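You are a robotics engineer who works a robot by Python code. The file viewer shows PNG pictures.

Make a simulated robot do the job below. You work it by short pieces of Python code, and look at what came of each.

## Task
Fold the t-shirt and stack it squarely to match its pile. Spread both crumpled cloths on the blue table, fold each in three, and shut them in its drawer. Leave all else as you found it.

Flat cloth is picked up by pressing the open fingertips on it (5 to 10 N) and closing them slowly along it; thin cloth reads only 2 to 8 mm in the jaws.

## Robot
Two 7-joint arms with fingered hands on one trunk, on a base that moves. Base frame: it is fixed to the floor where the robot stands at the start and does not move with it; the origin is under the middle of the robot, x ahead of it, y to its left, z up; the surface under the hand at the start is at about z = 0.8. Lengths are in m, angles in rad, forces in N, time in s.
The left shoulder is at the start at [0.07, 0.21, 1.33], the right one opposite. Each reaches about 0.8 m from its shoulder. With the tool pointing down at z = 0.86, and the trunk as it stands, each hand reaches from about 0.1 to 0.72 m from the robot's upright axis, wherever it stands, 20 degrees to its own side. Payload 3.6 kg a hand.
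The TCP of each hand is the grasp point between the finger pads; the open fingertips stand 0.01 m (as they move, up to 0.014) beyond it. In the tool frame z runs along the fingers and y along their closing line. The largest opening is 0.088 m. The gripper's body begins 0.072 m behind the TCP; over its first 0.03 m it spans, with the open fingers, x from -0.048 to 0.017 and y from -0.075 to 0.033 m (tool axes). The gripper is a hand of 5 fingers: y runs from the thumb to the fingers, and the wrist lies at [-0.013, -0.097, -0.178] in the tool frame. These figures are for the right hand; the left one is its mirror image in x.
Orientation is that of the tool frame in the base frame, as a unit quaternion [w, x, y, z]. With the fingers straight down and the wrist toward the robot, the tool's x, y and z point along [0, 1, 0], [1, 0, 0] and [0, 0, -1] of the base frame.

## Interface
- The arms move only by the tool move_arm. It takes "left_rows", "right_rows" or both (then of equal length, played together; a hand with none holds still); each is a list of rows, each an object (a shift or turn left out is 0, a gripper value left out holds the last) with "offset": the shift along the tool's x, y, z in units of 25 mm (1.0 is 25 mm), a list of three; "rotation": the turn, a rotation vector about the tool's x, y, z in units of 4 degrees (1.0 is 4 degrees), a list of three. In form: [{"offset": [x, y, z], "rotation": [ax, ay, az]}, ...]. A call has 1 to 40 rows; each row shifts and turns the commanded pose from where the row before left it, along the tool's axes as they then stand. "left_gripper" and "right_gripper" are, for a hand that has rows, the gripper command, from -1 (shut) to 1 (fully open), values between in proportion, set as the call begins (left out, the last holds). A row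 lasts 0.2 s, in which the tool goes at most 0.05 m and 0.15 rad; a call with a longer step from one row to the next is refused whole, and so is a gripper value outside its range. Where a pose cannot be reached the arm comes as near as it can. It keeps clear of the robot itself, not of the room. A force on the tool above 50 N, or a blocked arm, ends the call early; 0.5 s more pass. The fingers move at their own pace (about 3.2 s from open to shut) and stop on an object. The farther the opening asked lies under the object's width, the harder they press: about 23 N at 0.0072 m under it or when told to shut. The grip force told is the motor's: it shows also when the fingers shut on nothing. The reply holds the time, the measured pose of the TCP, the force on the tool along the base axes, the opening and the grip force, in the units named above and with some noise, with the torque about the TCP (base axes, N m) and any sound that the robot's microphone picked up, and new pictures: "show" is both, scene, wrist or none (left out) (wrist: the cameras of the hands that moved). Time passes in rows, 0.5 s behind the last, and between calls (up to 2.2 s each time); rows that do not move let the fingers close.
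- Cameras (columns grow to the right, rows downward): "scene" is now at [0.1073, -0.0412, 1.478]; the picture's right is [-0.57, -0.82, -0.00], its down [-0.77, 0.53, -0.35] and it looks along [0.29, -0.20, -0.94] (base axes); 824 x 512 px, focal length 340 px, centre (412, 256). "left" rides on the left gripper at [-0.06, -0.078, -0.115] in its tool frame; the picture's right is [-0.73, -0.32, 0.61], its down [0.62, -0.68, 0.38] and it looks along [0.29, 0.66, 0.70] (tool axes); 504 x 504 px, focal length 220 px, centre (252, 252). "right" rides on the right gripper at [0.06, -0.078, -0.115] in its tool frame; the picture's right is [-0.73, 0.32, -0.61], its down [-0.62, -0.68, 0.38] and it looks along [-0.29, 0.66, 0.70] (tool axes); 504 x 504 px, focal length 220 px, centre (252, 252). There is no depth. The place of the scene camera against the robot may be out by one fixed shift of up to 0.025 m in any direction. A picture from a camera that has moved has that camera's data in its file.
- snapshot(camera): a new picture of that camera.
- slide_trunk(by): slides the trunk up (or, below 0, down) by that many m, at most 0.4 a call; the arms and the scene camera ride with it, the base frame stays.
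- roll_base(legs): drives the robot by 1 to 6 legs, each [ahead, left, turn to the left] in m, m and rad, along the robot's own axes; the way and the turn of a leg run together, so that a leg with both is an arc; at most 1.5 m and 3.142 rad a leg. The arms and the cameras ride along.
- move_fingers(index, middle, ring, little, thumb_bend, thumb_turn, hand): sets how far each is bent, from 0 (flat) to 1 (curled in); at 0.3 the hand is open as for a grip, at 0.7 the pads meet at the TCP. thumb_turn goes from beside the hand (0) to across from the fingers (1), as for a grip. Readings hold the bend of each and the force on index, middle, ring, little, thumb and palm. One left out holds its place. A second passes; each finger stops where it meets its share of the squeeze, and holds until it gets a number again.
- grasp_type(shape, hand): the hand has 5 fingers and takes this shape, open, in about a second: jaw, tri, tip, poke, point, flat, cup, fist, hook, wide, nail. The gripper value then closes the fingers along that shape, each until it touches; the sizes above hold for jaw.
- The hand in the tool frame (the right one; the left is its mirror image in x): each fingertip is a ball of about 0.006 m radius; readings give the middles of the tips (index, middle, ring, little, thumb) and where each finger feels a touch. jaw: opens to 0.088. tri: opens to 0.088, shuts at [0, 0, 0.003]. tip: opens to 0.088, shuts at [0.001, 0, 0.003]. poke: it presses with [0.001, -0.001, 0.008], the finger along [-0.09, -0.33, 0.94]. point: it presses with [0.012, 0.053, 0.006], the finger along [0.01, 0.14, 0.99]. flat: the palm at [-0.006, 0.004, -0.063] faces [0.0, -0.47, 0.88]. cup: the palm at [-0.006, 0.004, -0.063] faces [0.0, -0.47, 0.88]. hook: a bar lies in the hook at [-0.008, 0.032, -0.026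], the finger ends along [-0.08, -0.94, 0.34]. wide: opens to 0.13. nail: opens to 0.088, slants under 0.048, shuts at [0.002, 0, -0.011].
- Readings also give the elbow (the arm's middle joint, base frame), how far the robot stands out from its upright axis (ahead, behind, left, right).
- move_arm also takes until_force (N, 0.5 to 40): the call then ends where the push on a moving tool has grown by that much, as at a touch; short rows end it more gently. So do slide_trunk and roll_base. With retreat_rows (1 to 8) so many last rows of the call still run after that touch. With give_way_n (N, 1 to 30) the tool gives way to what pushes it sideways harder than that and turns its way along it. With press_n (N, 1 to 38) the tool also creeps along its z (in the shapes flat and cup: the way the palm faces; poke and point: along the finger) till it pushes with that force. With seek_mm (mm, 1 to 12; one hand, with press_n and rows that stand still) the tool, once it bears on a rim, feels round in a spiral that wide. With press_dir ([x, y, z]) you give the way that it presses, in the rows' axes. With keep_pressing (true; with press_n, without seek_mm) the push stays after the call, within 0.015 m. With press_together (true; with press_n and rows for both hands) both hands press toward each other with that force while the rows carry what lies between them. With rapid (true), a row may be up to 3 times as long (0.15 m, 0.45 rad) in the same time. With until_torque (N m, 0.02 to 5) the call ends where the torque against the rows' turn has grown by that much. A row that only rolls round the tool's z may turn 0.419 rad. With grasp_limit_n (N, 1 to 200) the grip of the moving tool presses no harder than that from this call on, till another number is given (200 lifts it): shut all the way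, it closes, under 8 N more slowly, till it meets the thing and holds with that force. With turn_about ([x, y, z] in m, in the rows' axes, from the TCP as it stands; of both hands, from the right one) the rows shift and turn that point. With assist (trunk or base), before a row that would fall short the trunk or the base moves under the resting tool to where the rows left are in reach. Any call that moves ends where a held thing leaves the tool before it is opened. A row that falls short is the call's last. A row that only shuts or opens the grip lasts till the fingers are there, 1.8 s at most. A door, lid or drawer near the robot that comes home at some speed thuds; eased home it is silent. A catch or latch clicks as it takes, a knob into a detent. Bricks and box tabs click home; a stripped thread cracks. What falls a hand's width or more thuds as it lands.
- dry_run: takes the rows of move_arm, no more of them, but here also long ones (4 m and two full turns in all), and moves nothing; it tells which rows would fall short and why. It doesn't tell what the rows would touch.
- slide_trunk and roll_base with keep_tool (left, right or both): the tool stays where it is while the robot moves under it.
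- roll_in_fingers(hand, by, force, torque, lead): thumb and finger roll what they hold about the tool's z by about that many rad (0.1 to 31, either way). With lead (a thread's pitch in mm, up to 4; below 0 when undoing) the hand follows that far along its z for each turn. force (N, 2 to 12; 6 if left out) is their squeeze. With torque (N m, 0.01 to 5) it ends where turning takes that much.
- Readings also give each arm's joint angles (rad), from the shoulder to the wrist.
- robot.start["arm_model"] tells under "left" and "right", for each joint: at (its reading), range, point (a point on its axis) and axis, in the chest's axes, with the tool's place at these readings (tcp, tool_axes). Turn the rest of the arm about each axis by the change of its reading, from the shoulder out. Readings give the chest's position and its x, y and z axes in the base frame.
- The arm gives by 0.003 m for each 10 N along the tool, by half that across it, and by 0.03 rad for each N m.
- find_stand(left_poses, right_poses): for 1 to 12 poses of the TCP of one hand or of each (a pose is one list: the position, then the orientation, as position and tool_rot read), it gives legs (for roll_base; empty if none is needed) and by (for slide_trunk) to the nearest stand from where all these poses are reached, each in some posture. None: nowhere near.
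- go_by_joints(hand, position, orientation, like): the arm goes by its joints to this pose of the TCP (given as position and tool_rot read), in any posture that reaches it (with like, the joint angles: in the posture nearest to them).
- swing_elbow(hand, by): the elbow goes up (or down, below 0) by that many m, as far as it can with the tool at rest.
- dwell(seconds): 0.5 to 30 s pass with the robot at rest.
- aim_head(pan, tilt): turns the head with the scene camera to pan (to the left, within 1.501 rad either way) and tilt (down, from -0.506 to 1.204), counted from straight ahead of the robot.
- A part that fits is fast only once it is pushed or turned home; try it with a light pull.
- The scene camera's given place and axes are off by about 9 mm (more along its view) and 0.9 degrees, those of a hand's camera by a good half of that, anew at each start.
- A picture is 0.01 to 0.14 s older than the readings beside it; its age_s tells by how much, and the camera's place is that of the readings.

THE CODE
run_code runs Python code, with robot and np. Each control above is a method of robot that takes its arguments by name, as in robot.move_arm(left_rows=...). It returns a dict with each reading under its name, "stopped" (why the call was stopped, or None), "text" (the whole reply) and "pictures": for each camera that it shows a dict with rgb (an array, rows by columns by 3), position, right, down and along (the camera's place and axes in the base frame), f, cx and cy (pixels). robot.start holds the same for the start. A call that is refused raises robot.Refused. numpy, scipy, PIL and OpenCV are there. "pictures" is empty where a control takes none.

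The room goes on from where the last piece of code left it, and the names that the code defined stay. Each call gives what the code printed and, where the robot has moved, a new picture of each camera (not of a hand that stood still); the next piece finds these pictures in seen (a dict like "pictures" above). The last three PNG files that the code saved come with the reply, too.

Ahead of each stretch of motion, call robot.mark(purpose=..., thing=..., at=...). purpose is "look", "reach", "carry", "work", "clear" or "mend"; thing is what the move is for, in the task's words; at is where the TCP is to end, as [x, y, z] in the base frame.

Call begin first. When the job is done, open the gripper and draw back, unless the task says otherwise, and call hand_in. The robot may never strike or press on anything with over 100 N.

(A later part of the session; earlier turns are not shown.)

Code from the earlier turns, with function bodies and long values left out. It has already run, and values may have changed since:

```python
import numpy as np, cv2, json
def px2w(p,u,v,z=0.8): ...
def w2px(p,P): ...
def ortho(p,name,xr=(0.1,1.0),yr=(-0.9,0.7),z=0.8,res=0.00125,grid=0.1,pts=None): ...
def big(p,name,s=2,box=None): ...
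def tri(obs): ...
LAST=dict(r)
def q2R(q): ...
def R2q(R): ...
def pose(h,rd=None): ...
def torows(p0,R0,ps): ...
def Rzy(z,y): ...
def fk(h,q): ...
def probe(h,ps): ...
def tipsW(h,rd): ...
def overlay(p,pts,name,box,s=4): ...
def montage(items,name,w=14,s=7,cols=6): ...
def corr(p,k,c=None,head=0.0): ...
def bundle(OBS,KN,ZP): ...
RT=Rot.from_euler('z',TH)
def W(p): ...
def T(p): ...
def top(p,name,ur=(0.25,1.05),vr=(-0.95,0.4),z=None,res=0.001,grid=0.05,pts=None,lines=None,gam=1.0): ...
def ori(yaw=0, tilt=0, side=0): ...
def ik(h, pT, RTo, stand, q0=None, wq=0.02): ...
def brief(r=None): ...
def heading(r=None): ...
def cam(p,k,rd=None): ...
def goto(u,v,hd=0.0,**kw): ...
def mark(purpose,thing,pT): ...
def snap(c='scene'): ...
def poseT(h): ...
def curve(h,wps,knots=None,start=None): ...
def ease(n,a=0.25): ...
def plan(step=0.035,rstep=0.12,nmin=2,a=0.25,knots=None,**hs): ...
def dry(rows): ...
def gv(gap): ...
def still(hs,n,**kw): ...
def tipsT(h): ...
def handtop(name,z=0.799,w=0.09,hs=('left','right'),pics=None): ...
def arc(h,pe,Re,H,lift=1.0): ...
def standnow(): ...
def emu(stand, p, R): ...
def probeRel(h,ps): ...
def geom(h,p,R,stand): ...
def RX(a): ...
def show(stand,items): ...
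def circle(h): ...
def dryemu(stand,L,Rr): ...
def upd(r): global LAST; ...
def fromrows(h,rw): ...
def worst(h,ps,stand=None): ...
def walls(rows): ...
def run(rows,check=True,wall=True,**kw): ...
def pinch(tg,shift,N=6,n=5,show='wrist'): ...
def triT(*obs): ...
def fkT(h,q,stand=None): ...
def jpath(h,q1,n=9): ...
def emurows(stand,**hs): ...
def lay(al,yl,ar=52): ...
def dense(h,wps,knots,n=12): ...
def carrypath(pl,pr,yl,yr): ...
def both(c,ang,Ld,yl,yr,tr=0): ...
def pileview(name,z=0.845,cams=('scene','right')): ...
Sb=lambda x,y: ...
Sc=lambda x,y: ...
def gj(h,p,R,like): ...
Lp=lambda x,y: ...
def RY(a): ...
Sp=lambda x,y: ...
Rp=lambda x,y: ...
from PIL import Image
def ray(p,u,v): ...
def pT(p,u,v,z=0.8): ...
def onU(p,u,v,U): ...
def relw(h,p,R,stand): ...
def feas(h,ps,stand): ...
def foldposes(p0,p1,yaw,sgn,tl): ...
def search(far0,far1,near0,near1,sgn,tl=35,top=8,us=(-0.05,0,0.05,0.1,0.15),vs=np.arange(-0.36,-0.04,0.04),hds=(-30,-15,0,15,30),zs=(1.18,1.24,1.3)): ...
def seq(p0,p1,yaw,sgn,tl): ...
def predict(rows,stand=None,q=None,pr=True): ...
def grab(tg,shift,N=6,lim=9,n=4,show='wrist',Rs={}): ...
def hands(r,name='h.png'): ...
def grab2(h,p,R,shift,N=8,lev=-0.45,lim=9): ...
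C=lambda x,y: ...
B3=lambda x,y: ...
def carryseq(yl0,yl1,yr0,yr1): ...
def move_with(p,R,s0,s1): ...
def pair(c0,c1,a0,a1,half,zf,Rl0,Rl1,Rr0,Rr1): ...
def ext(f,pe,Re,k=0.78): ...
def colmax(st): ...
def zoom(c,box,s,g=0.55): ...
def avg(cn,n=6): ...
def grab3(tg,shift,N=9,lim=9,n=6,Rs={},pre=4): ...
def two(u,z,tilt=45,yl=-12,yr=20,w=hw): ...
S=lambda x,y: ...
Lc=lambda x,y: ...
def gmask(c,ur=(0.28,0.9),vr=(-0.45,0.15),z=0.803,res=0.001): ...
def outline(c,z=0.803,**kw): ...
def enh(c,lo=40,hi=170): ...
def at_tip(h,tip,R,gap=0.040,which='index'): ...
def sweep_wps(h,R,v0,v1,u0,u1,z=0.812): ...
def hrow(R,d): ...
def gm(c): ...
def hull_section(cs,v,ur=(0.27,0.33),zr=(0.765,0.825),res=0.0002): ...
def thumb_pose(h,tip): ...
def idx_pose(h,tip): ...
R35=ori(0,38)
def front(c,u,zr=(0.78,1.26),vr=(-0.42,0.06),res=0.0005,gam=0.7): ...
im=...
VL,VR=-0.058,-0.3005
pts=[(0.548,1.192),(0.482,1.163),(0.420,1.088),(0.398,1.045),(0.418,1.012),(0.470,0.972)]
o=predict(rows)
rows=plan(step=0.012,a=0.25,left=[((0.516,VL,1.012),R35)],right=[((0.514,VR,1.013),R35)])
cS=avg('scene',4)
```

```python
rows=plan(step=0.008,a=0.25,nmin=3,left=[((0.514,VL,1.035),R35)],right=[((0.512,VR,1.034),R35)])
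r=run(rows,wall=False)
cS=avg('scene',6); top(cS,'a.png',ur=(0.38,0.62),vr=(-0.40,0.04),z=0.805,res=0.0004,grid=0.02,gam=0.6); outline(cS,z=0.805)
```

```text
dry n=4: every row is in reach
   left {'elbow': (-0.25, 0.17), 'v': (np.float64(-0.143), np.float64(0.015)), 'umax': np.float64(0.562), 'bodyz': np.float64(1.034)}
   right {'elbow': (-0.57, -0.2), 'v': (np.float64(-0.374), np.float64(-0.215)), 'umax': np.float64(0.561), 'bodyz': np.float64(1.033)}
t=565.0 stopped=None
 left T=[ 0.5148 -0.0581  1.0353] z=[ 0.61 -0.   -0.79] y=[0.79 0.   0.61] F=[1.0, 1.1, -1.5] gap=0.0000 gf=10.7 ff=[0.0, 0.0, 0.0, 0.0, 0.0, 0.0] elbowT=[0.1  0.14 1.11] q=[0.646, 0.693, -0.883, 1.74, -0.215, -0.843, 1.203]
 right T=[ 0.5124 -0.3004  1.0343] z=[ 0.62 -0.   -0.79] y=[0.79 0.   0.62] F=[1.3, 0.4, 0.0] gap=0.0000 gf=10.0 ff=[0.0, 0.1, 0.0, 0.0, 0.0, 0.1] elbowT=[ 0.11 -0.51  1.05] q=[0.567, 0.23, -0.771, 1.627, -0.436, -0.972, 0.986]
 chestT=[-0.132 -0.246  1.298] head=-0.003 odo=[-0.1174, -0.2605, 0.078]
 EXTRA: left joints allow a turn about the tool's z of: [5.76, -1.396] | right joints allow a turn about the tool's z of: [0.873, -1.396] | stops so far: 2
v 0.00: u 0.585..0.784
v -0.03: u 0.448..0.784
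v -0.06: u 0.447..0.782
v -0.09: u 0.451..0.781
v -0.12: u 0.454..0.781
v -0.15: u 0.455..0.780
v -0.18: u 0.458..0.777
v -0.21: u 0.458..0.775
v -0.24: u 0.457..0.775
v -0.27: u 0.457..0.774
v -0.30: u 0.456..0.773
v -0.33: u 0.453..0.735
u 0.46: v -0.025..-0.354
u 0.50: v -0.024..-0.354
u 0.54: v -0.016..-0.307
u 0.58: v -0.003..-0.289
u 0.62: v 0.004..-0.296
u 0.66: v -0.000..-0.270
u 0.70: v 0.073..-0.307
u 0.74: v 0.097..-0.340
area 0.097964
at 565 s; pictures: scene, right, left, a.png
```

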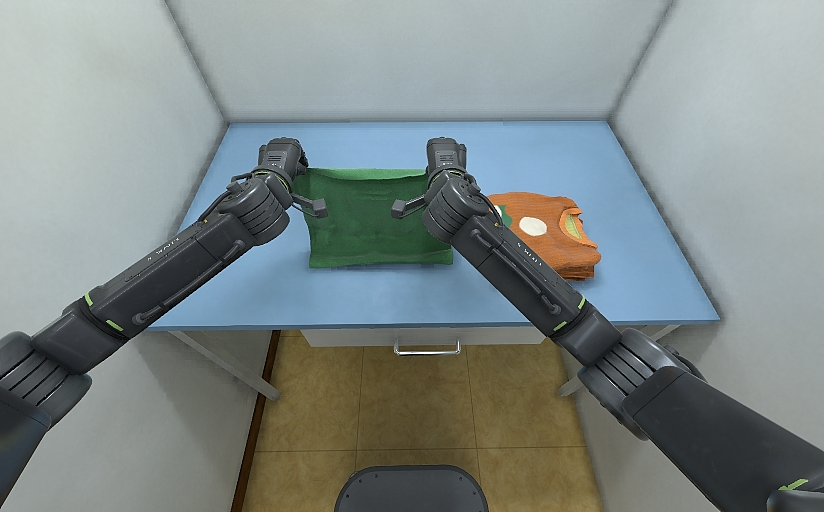

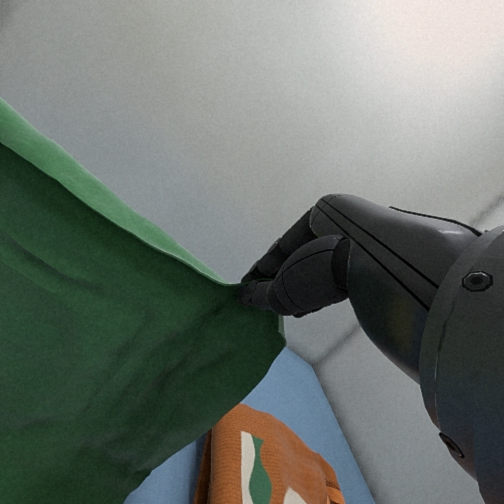

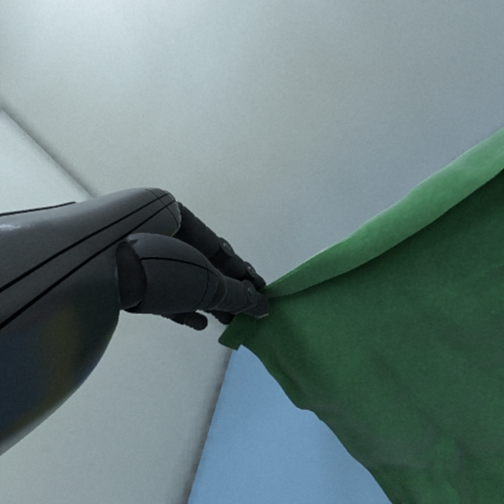

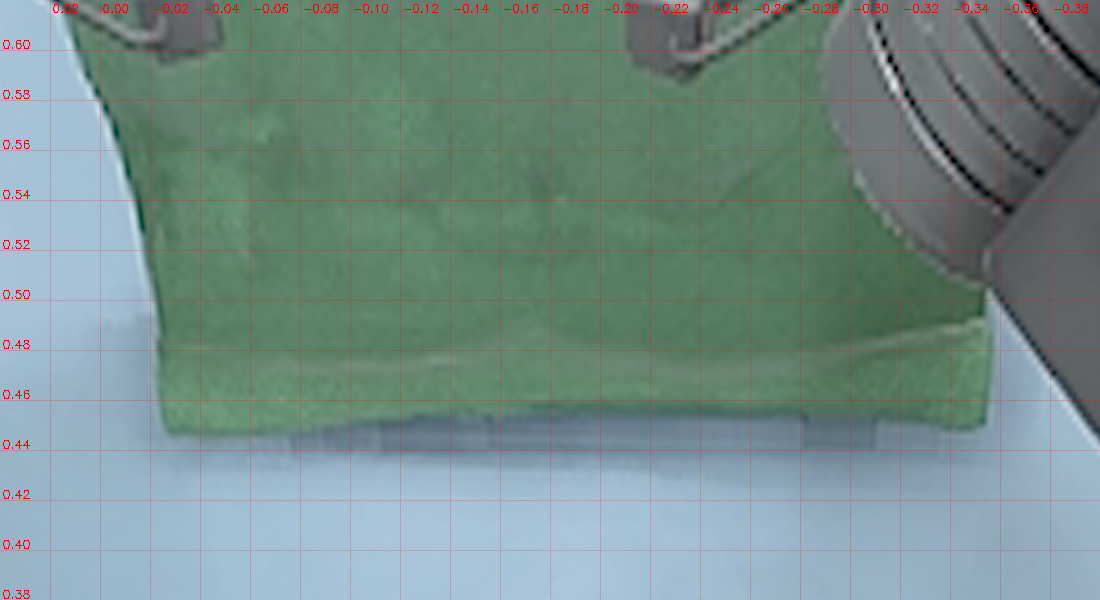

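```python
pts=[(0.516,1.058),(0.532,1.040),(0.560,0.985)]
rows=plan(step=0.013,a=0.2,knots=[0.3,0.52,1.0],left=[((u,VL,z),R35) for u,z in pts],right=[((u-0.001,VR,z-0.001),R35) for u,z in pts])
r=run(rows,wall=False)
cS=avg('scene',6); top(cS,'a.png',ur=(0.40,0.66),vr=(-0.40,0.04),z=0.805,res=0.0004,grid=0.02,gam=0.6); outline(cS,z=0.805)
```

```text
dry n=13: every row is in reach
   left {'elbow': (-0.25, 0.17), 'v': (np.float64(-0.143), np.float64(0.015)), 'umax': np.float64(0.607), 'bodyz': np.float64(1.002)}
   right {'elbow': (-0.57, -0.19), 'v': (np.float64(-0.374), np.float64(-0.215)), 'umax': np.float64(0.606), 'bodyz': np.float64(1.001)}
t=568.5 stopped=None
 left T=[ 0.5601 -0.0583  0.9851] z=[ 0.62 -0.01 -0.79] y=[0.79 0.   0.62] F=[1.3, 0.9, -0.6] gap=0.0000 gf=9.6 ff=[0.0, 0.0, 0.1, 0.0, 0.1, 0.0] elbowT=[0.12 0.1  1.09] q=[0.665, 0.545, -0.876, 1.412, -0.349, -0.641, 1.267]
 right T=[ 0.5589 -0.2997  0.9841] z=[ 0.61  0.   -0.79] y=[ 0.79 -0.01  0.61] F=[1.0, 0.2, 1.4] gap=0.0000 gf=9.9 ff=[0.1, 0.0, 0.1, 0.0, 0.1, 0.0] elbowT=[ 0.13 -0.48  1.06] q=[0.628, 0.14, -0.764, 1.279, -0.552, -0.756, 1.129]
 chestT=[-0.132 -0.246  1.297] head=-0.003 odo=[-0.1174, -0.2605, 0.078]
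 EXTRA: left joints allow a turn about the tool's z of: [5.76, -2.094] | right joints allow a turn about the tool's z of: [1.047, -2.443] | stops so far: 2
v 0.00: u 0.669..0.752
v -0.03: u 0.464..0.766
v -0.06: u 0.464..0.765
v -0.09: u 0.462..0.763
v -0.12: u 0.459..0.762
v -0.15: u 0.458..0.762
v -0.18: u 0.457..0.761
v -0.21: u 0.455..0.759
v -0.24: u 0.454..0.758
v -0.27: u 0.455..0.757
v -0.30: u 0.453..0.731
v -0.33: u 0.456..0.522
u 0.46: v -0.105..-0.350
u 0.50: v -0.028..-0.348
u 0.54: v -0.030..-0.305
u 0.58: v -0.025..-0.283
u 0.62: v -0.022..-0.292
u 0.66: v -0.016..-0.269
u 0.70: v 0.036..-0.299
u 0.74: v 0.080..-0.376
area 0.084218
at 569 s; pictures: scene, right, left, a.png
```

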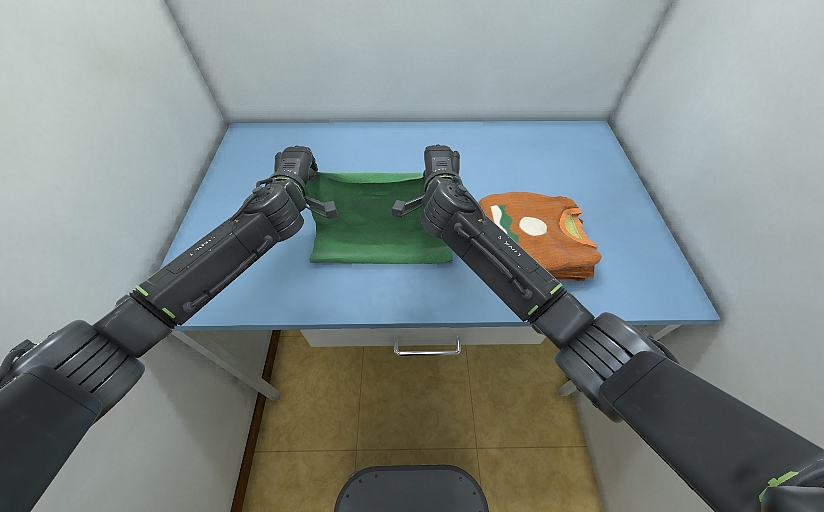

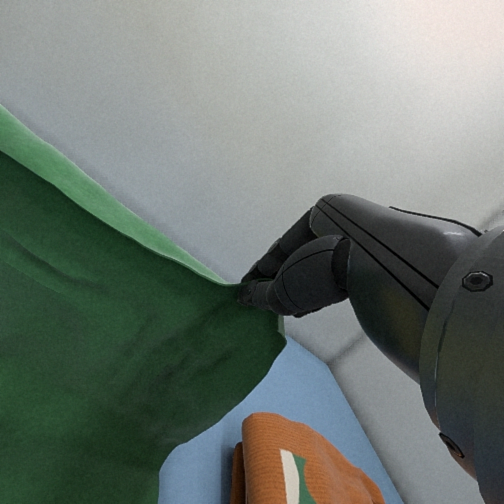

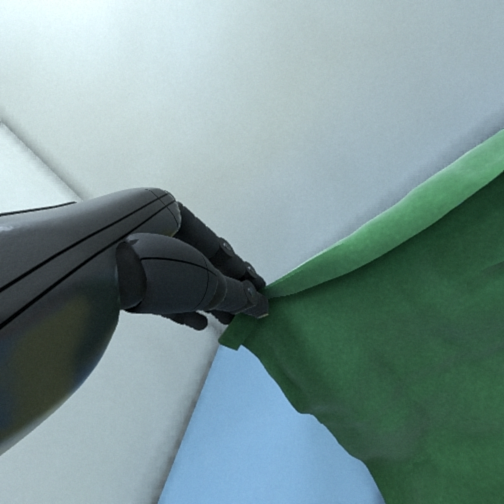

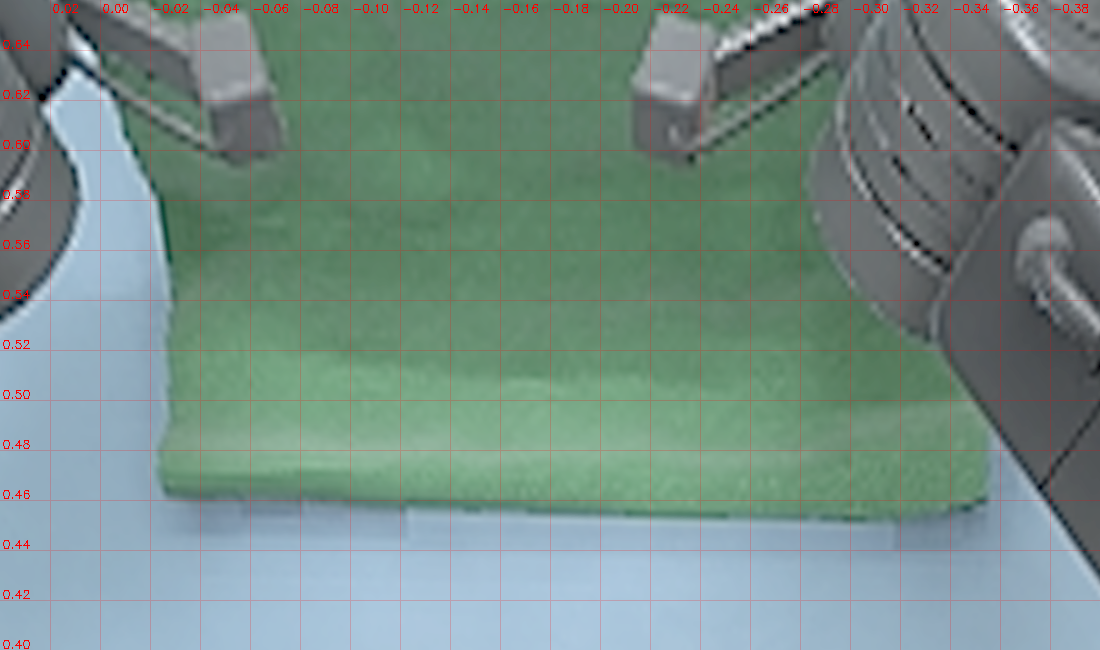

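```python
pts=[(0.592,0.938),(0.594,0.918),(0.556,0.900),(0.518,0.866)]
Ls=[((u+0.005,VL,z),ori(0,t)) for (u,z),t in zip(pts,(36,32,20,8))]
Rs_=[((u-0.005,VR,z),R35) for (u,z) in pts]
rows=plan(step=0.014,rstep=0.1,a=0.2,knots=[0.33,0.48,0.73,1.0],left=Ls,right=Rs_); predict(rows)
r=run(rows,show='wrist'); hands(r)
cS=avg('scene',6); top(cS,'a.png',ur=(0.40,0.66),vr=(-0.40,0.04),z=0.808,res=0.0004,grid=0.02,gam=0.6); outline(cS,z=0.808)
```

```text
left elbow v 0.05 0.1 z 1.09 1.11 end [0.15 0.09 1.11] [ 0.82  0.49 -1.13  1.13  0.35 -0.73  0.91]
right elbow v -0.48 -0.44 z 1.03 1.08 end [ 0.09 -0.46  1.03] [ 0.46  0.1  -0.78  1.07 -1.01 -0.6   1.55]
dry n=18: every row is in reach
   left {'elbow': (-0.21, 0.13), 'v': (np.float64(-0.143), np.float64(0.015)), 'umax': np.float64(0.65), 'bodyz': np.float64(0.935)}
   right {'elbow': (-0.53, -0.24), 'v': (np.float64(-0.374), np.float64(-0.214)), 'umax': np.float64(0.636), 'bodyz': np.float64(0.883)}
t=572.9 stopped=None
 left T=[ 0.5231 -0.0575  0.8657] z=[ 0.14  0.   -0.99] y=[0.99 0.01 0.14] F=[0.5, 0.3, -0.5] gap=0.0000 gf=10.2 ff=[0.0, 0.1, 0.0, 0.0, 0.0, 0.0] elbowT=[0.15 0.09 1.12] q=[0.841, 0.503, -1.173, 1.138, 0.354, -0.726, 0.948]
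 right T=[ 0.5146 -0.3015  0.8652] z=[ 0.62 -0.   -0.79] y=[0.79 0.   0.62] F=[1.2, 0.5, 0.8] gap=0.0000 gf=10.1 ff=[0.1, 0.0, 0.0, 0.1, 0.0, 0.0] elbowT=[ 0.09 -0.47  1.03] q=[0.463, 0.091, -0.771, 1.061, -1.033, -0.592, 1.559]
 chestT=[-0.132 -0.246  1.298] head=-0.003 odo=[-0.1174, -0.2605, 0.078]
 EXTRA: left joints allow a turn about the tool's z of: [0.349, -1.222] | right joints allow a turn about the tool's z of: [0.698, -2.618] | stops so far: 2
v -0.03: u 0.462..0.567
v -0.06: u 0.462..0.606
v -0.09: u 0.460..0.607
v -0.12: u 0.458..0.608
v -0.15: u 0.456..0.607
v -0.18: u 0.455..0.607
v -0.21: u 0.453..0.607
v -0.24: u 0.453..0.606
v -0.27: u 0.460..0.604
v -0.33: u 0.507..0.512
u 0.46: v -0.087..-0.271
u 0.50: v -0.031..-0.310
u 0.54: v -0.031..-0.287
u 0.58: v -0.087..-0.294
area 0.037687
at 573 s; pictures: scene, right, left, h.png, a.png
```

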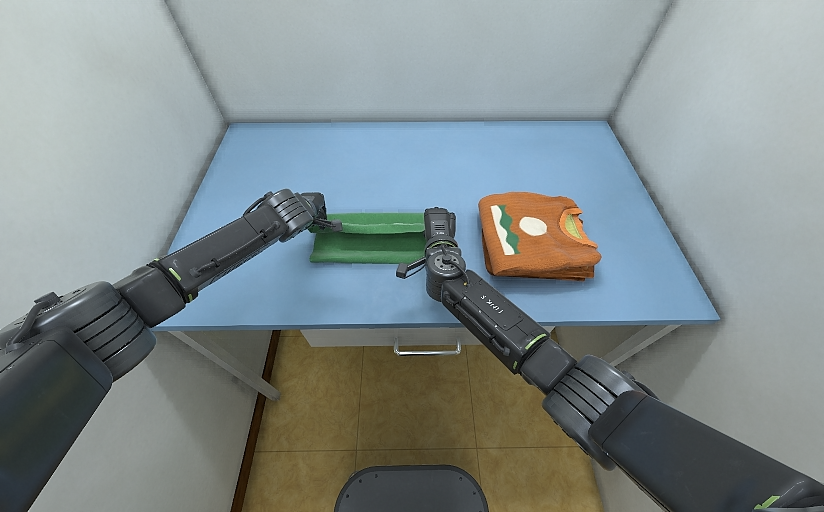

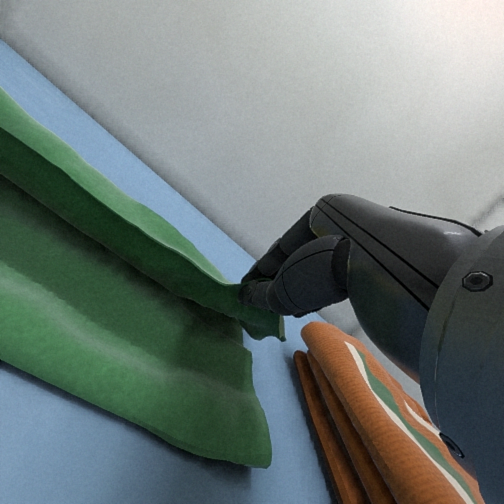

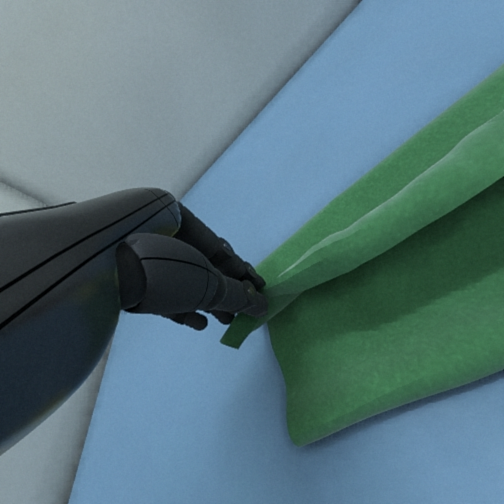

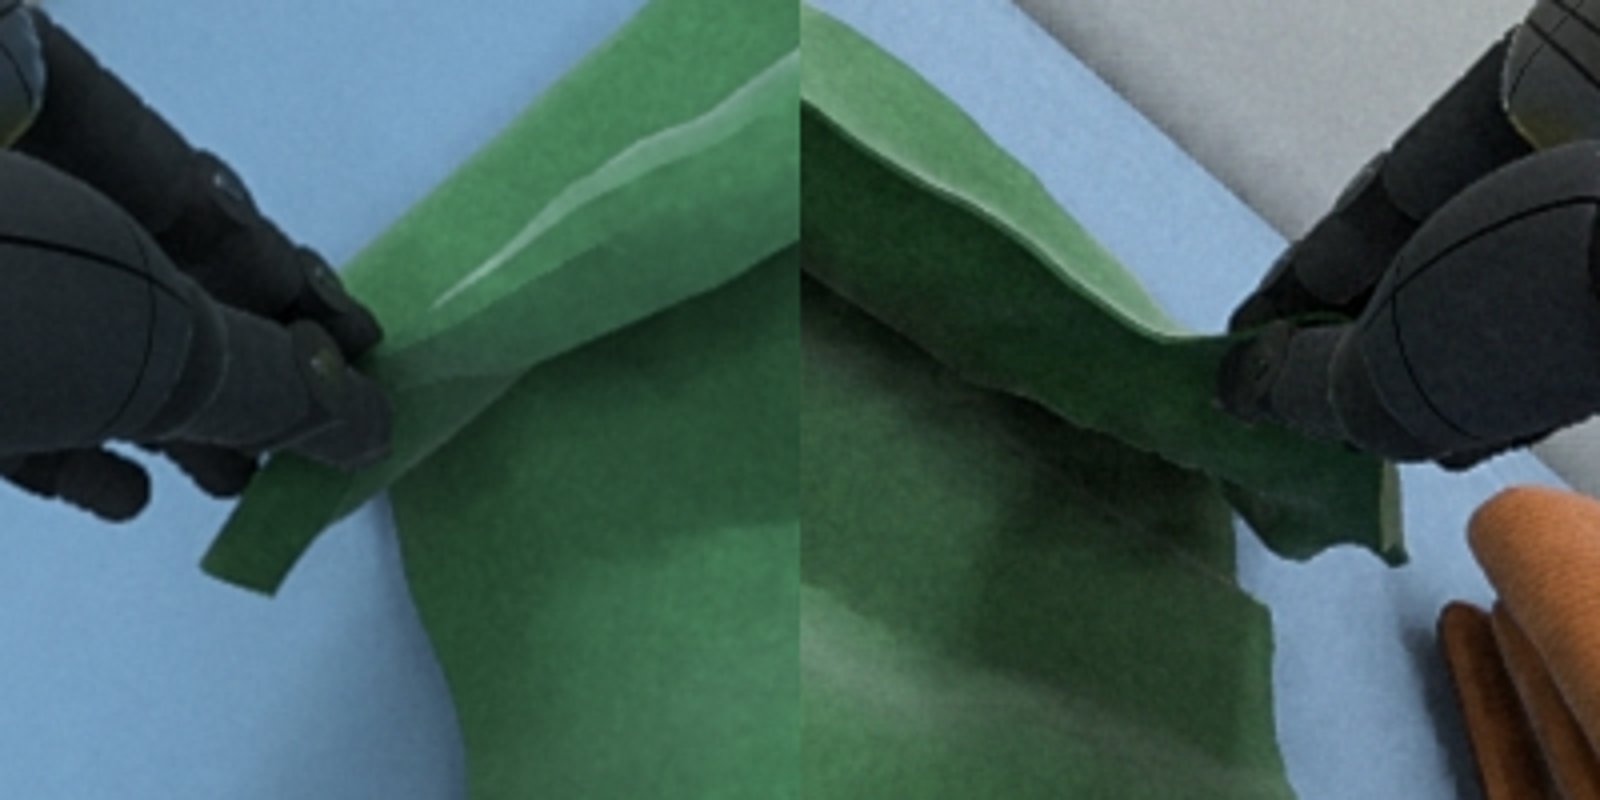

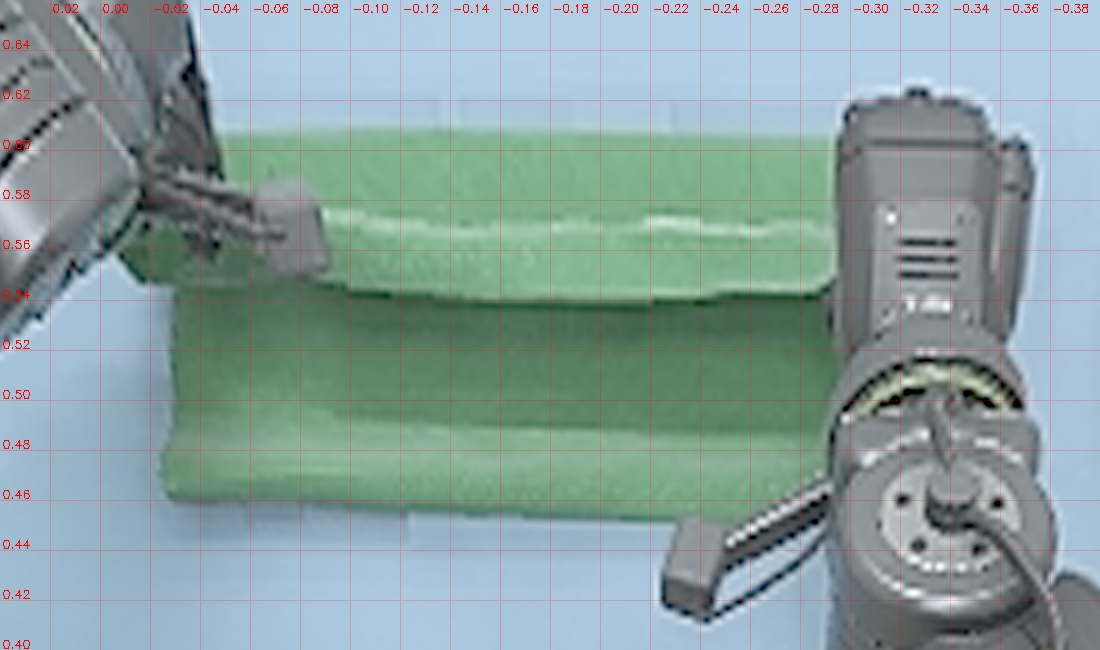

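```python
Ls=[((0.501,VL,0.848),ori(0,0)),((0.490,VL,0.833),ori(0,-7)),((0.490,VL,0.822),ori(0,-10))]
Rs_=[((0.489,VR,0.850),R35),((0.476,VR,0.837),R35),((0.475,VR,0.829),R35)]
rows=plan(step=0.009,rstep=0.09,knots=[0.45,0.78,1.0],left=Ls,right=Rs_); predict(rows)
r=run(rows,show='wrist'); hands(r)
cS=avg('scene',6); top(cS,'a.png',ur=(0.40,0.66),vr=(-0.40,0.04),z=0.81,res=0.0004,grid=0.02,gam=0.6); outline(cS,z=0.81)
```

```text
left elbow v 0.06 0.09 z 1.12 1.12 end [0.17 0.06 1.12] [ 0.9   0.4  -1.22  0.9   0.75 -0.84  0.63]
right elbow v -0.47 -0.46 z 1.02 1.03 end [ 0.07 -0.47  1.02] [ 0.37  0.11 -0.8   1.08 -1.17 -0.62  1.7 ]
dry n=10: every row is in reach
   left {'elbow': (-0.18, 0.09), 'v': (np.float64(-0.143), np.float64(0.015)), 'umax': np.float64(0.58), 'bodyz': np.float64(0.905)}
   right {'elbow': (-0.51, -0.25), 'v': (np.float64(-0.374), np.float64(-0.216)), 'umax': np.float64(0.559), 'bodyz': np.float64(0.846)}
t=575.5 stopped=None
 left T=[ 0.4899 -0.0586  0.822 ] z=[-0.17  0.01 -0.98] y=[ 0.98 -0.   -0.17] F=[-0.9, 0.2, 0.1] gap=0.0000 gf=10.1 ff=[0.0, 0.0, 0.0, 0.1, 0.0, 0.0] elbowT=[0.17 0.06 1.12] q=[0.894, 0.401, -1.208, 0.908, 0.744, -0.846, 0.628]
 right T=[ 0.4746 -0.3002  0.8293] z=[ 0.62  0.   -0.79] y=[ 0.79 -0.    0.62] F=[1.7, 0.4, 1.0] gap=0.0000 gf=10.0 ff=[0.0, 0.0, 0.0, 0.0, 0.0, 0.1] elbowT=[ 0.06 -0.47  1.02] q=[0.363, 0.103, -0.792, 1.082, -1.185, -0.614, 1.703]
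 chestT=[-0.132 -0.247  1.298] head=-0.003 odo=[-0.1174, -0.2605, 0.078]
 EXTRA: left joints allow a turn about the tool's z of: [0.524, -0.873] | right joints allow a turn about the tool's z of: [0.698, -3.316] | stops so far: 2
v -0.03: u 0.461..0.495
v -0.06: u 0.460..0.604
v -0.09: u 0.459..0.603
v -0.12: u 0.456..0.603
v -0.15: u 0.454..0.603
v -0.18: u 0.452..0.604
v -0.21: u 0.451..0.604
v -0.24: u 0.450..0.603
v -0.27: u 0.450..0.602
v -0.30: u 0.413..0.598
v -0.33: u 0.427..0.595
u 0.42: v -0.303..-0.307
u 0.46: v -0.033..-0.285
u 0.50: v -0.041..-0.290
u 0.54: v -0.063..-0.355
u 0.58: v -0.056..-0.359
area 0.039251
at 576 s; pictures: scene, right, left, h.png, a.png
```

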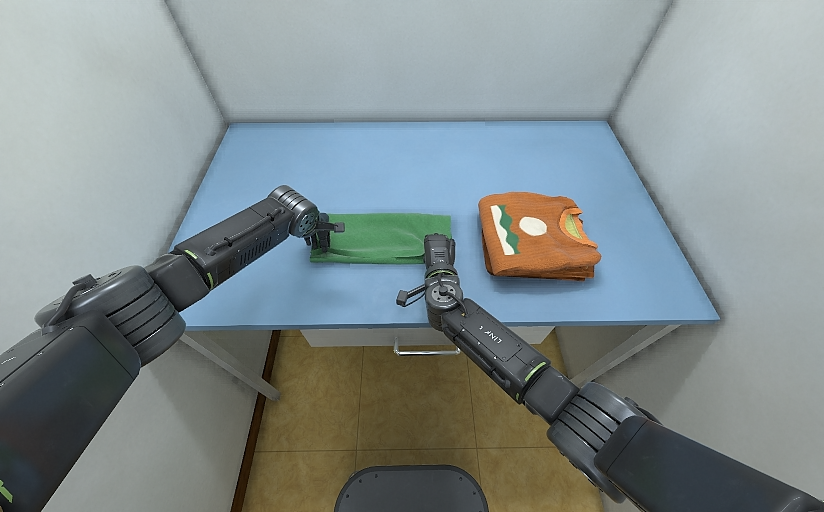

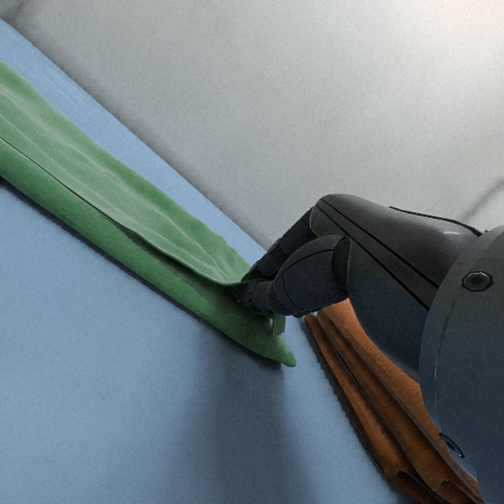

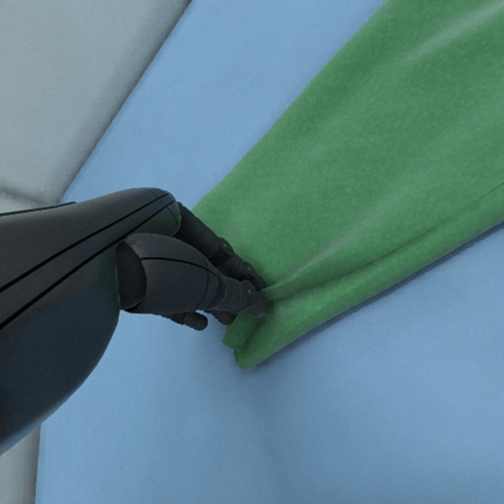

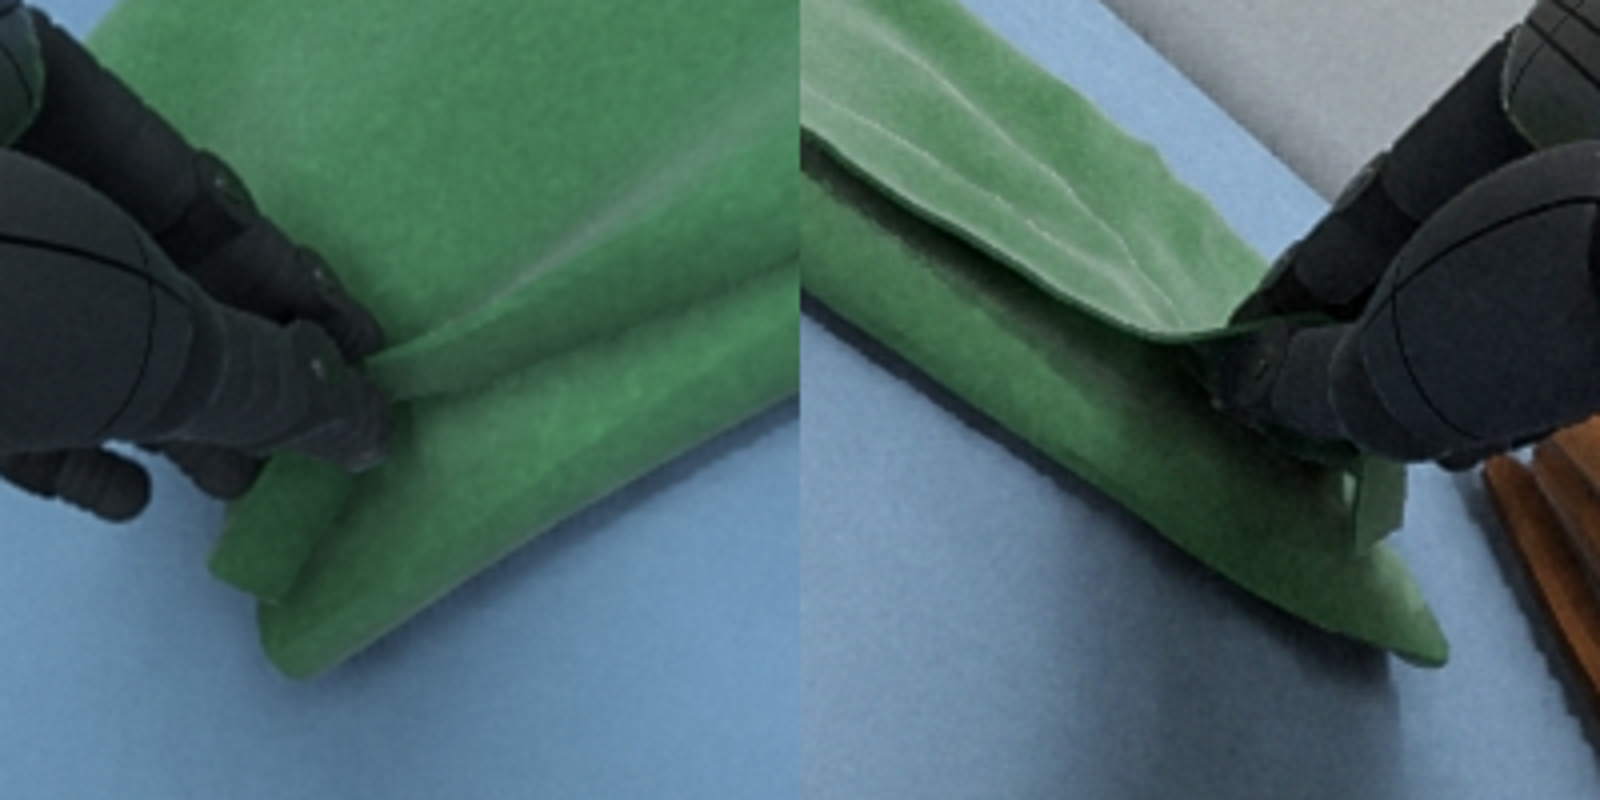

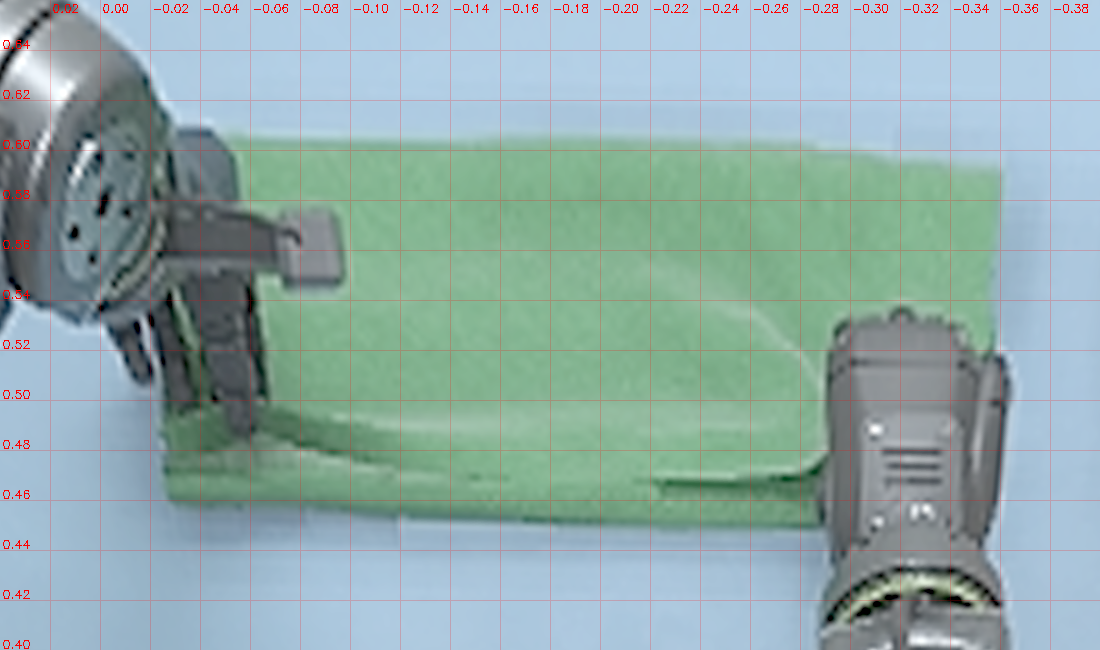

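```python
mark('clear','green cloth',(0.465,-0.05,0.865))
rows=plan(step=0.003,a=0,nmin=4,left=[((0.484,VL,0.8205),ori(0,-8))],right=[((0.472,VR,0.830),R35)])
r=run(rows,left_gripper=gv(0.030),right_gripper=gv(0.024),show='wrist'); hands(r,'h0.png')
rows=plan(step=0.014,knots=[0.4,1.0],left=[((0.477,VL+0.002,0.838),ori(0,-5)),((0.470,VL+0.02,0.875),ori(-5,0))],right=[((0.440,VR,0.830),R35),((0.395,VR+0.005,0.858),ori(0,35))])
r=run(rows,show='wrist'); hands(r)
cS=avg('scene',6); top(cS,'a.png',ur=(0.40,0.66),vr=(-0.40,0.04),z=0.808,res=0.0004,grid=0.02,gam=0.6); outline(cS,z=0.808)
```

```text
dry n=4: every row is in reach
   left {'elbow': (-0.16, 0.07), 'v': (np.float64(-0.144), np.float64(0.015)), 'umax': np.float64(0.548), 'bodyz': np.float64(0.905)}
   right {'elbow': (-0.51, -0.26), 'v': (np.float64(-0.374), np.float64(-0.215)), 'umax': np.float64(0.521), 'bodyz': np.float64(0.846)}
t=576.9 stopped=None
 left T=[ 0.4839 -0.057   0.821 ] z=[-0.14 -0.   -0.99] y=[ 0.99 -0.01 -0.14] F=[-0.5, 0.6, -0.3] gap=0.0279 gf=0.1 ff=[0.0, 0.0, 0.0, 0.0, 0.0, 0.0] elbowT=[0.16 0.07 1.12] q=[0.864, 0.443, -1.204, 0.99, 0.695, -0.827, 0.686]
 right T=[ 0.4718 -0.3008  0.8297] z=[ 0.61 -0.   -0.79] y=[0.79 0.   0.61] F=[1.2, 0.0, 0.6] gap=0.0223 gf=0.0 ff=[0.0, 0.0, 0.0, 0.0, 0.0, 0.0] elbowT=[ 0.06 -0.47  1.02] q=[0.354, 0.106, -0.787, 1.103, -1.155, -0.62, 1.66]
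 chestT=[-0.132 -0.246  1.298] head=-0.003 odo=[-0.1174, -0.2605, 0.078]
 EXTRA: left joints allow a turn about the tool's z of: [0.698, -1.047] | right joints allow a turn about the tool's z of: [0.698, -3.491] | stops so far: 2
dry n=9: every row is in reach
   left {'elbow': (-0.19, 0.14), 'v': (np.float64(-0.141), np.float64(0.043)), 'umax': np.float64(0.543), 'bodyz': np.float64(0.907)}
   right {'elbow': (-0.56, -0.2), 'v': (np.float64(-0.374), np.float64(-0.21)), 'umax': np.float64(0.515), 'bodyz': np.float64(0.847)}
t=579.1 stopped=None
 left T=[ 0.4701 -0.0386  0.8746] z=[-0. -0. -1.] y=[ 1.   -0.08  0.  ] F=[-0.3, 0.5, 0.0] gap=0.0279 gf=0.0 ff=[0.1, 0.0, 0.1, 0.0, 0.0, 0.1] elbowT=[0.13 0.13 1.13] q=[0.838, 0.672, -1.203, 1.365, 0.592, -0.829, 0.789]
 right T=[ 0.3948 -0.2954  0.858 ] z=[ 0.57 -0.   -0.82] y=[ 0.82 -0.    0.57] F=[1.4, -0.2, 0.6] gap=0.0223 gf=0.0 ff=[0.0, 0.1, 0.0, 0.0, 0.0, 0.0] elbowT=[-0.  -0.5  1. ] q=[0.15, 0.216, -0.803, 1.539, -0.951, -0.789, 1.368]
 chestT=[-0.132 -0.246  1.298] head=-0.003 odo=[-0.1174, -0.2605, 0.078]
 EXTRA: left joints allow a turn about the tool's z of: [1.396, -0.873] | right joints allow a turn about the tool's z of: [0.698, -2.094] | stops so far: 2
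v -0.03: u 0.462..0.604
v -0.06: u 0.461..0.606
v -0.09: u 0.460..0.604
v -0.12: u 0.457..0.604
v -0.15: u 0.456..0.604
v -0.18: u 0.453..0.606
v -0.21: u 0.452..0.606
v -0.24: u 0.451..0.605
v -0.27: u 0.451..0.604
v -0.30: u 0.480..0.601
v -0.33: u 0.359..0.598
u 0.46: v -0.080..-0.288
u 0.50: v -0.024..-0.356
u 0.54: v -0.040..-0.356
u 0.58: v -0.025..-0.359
area 0.047353
at 579 s; pictures: scene, right, left, h0.png, h.png, a.png
```

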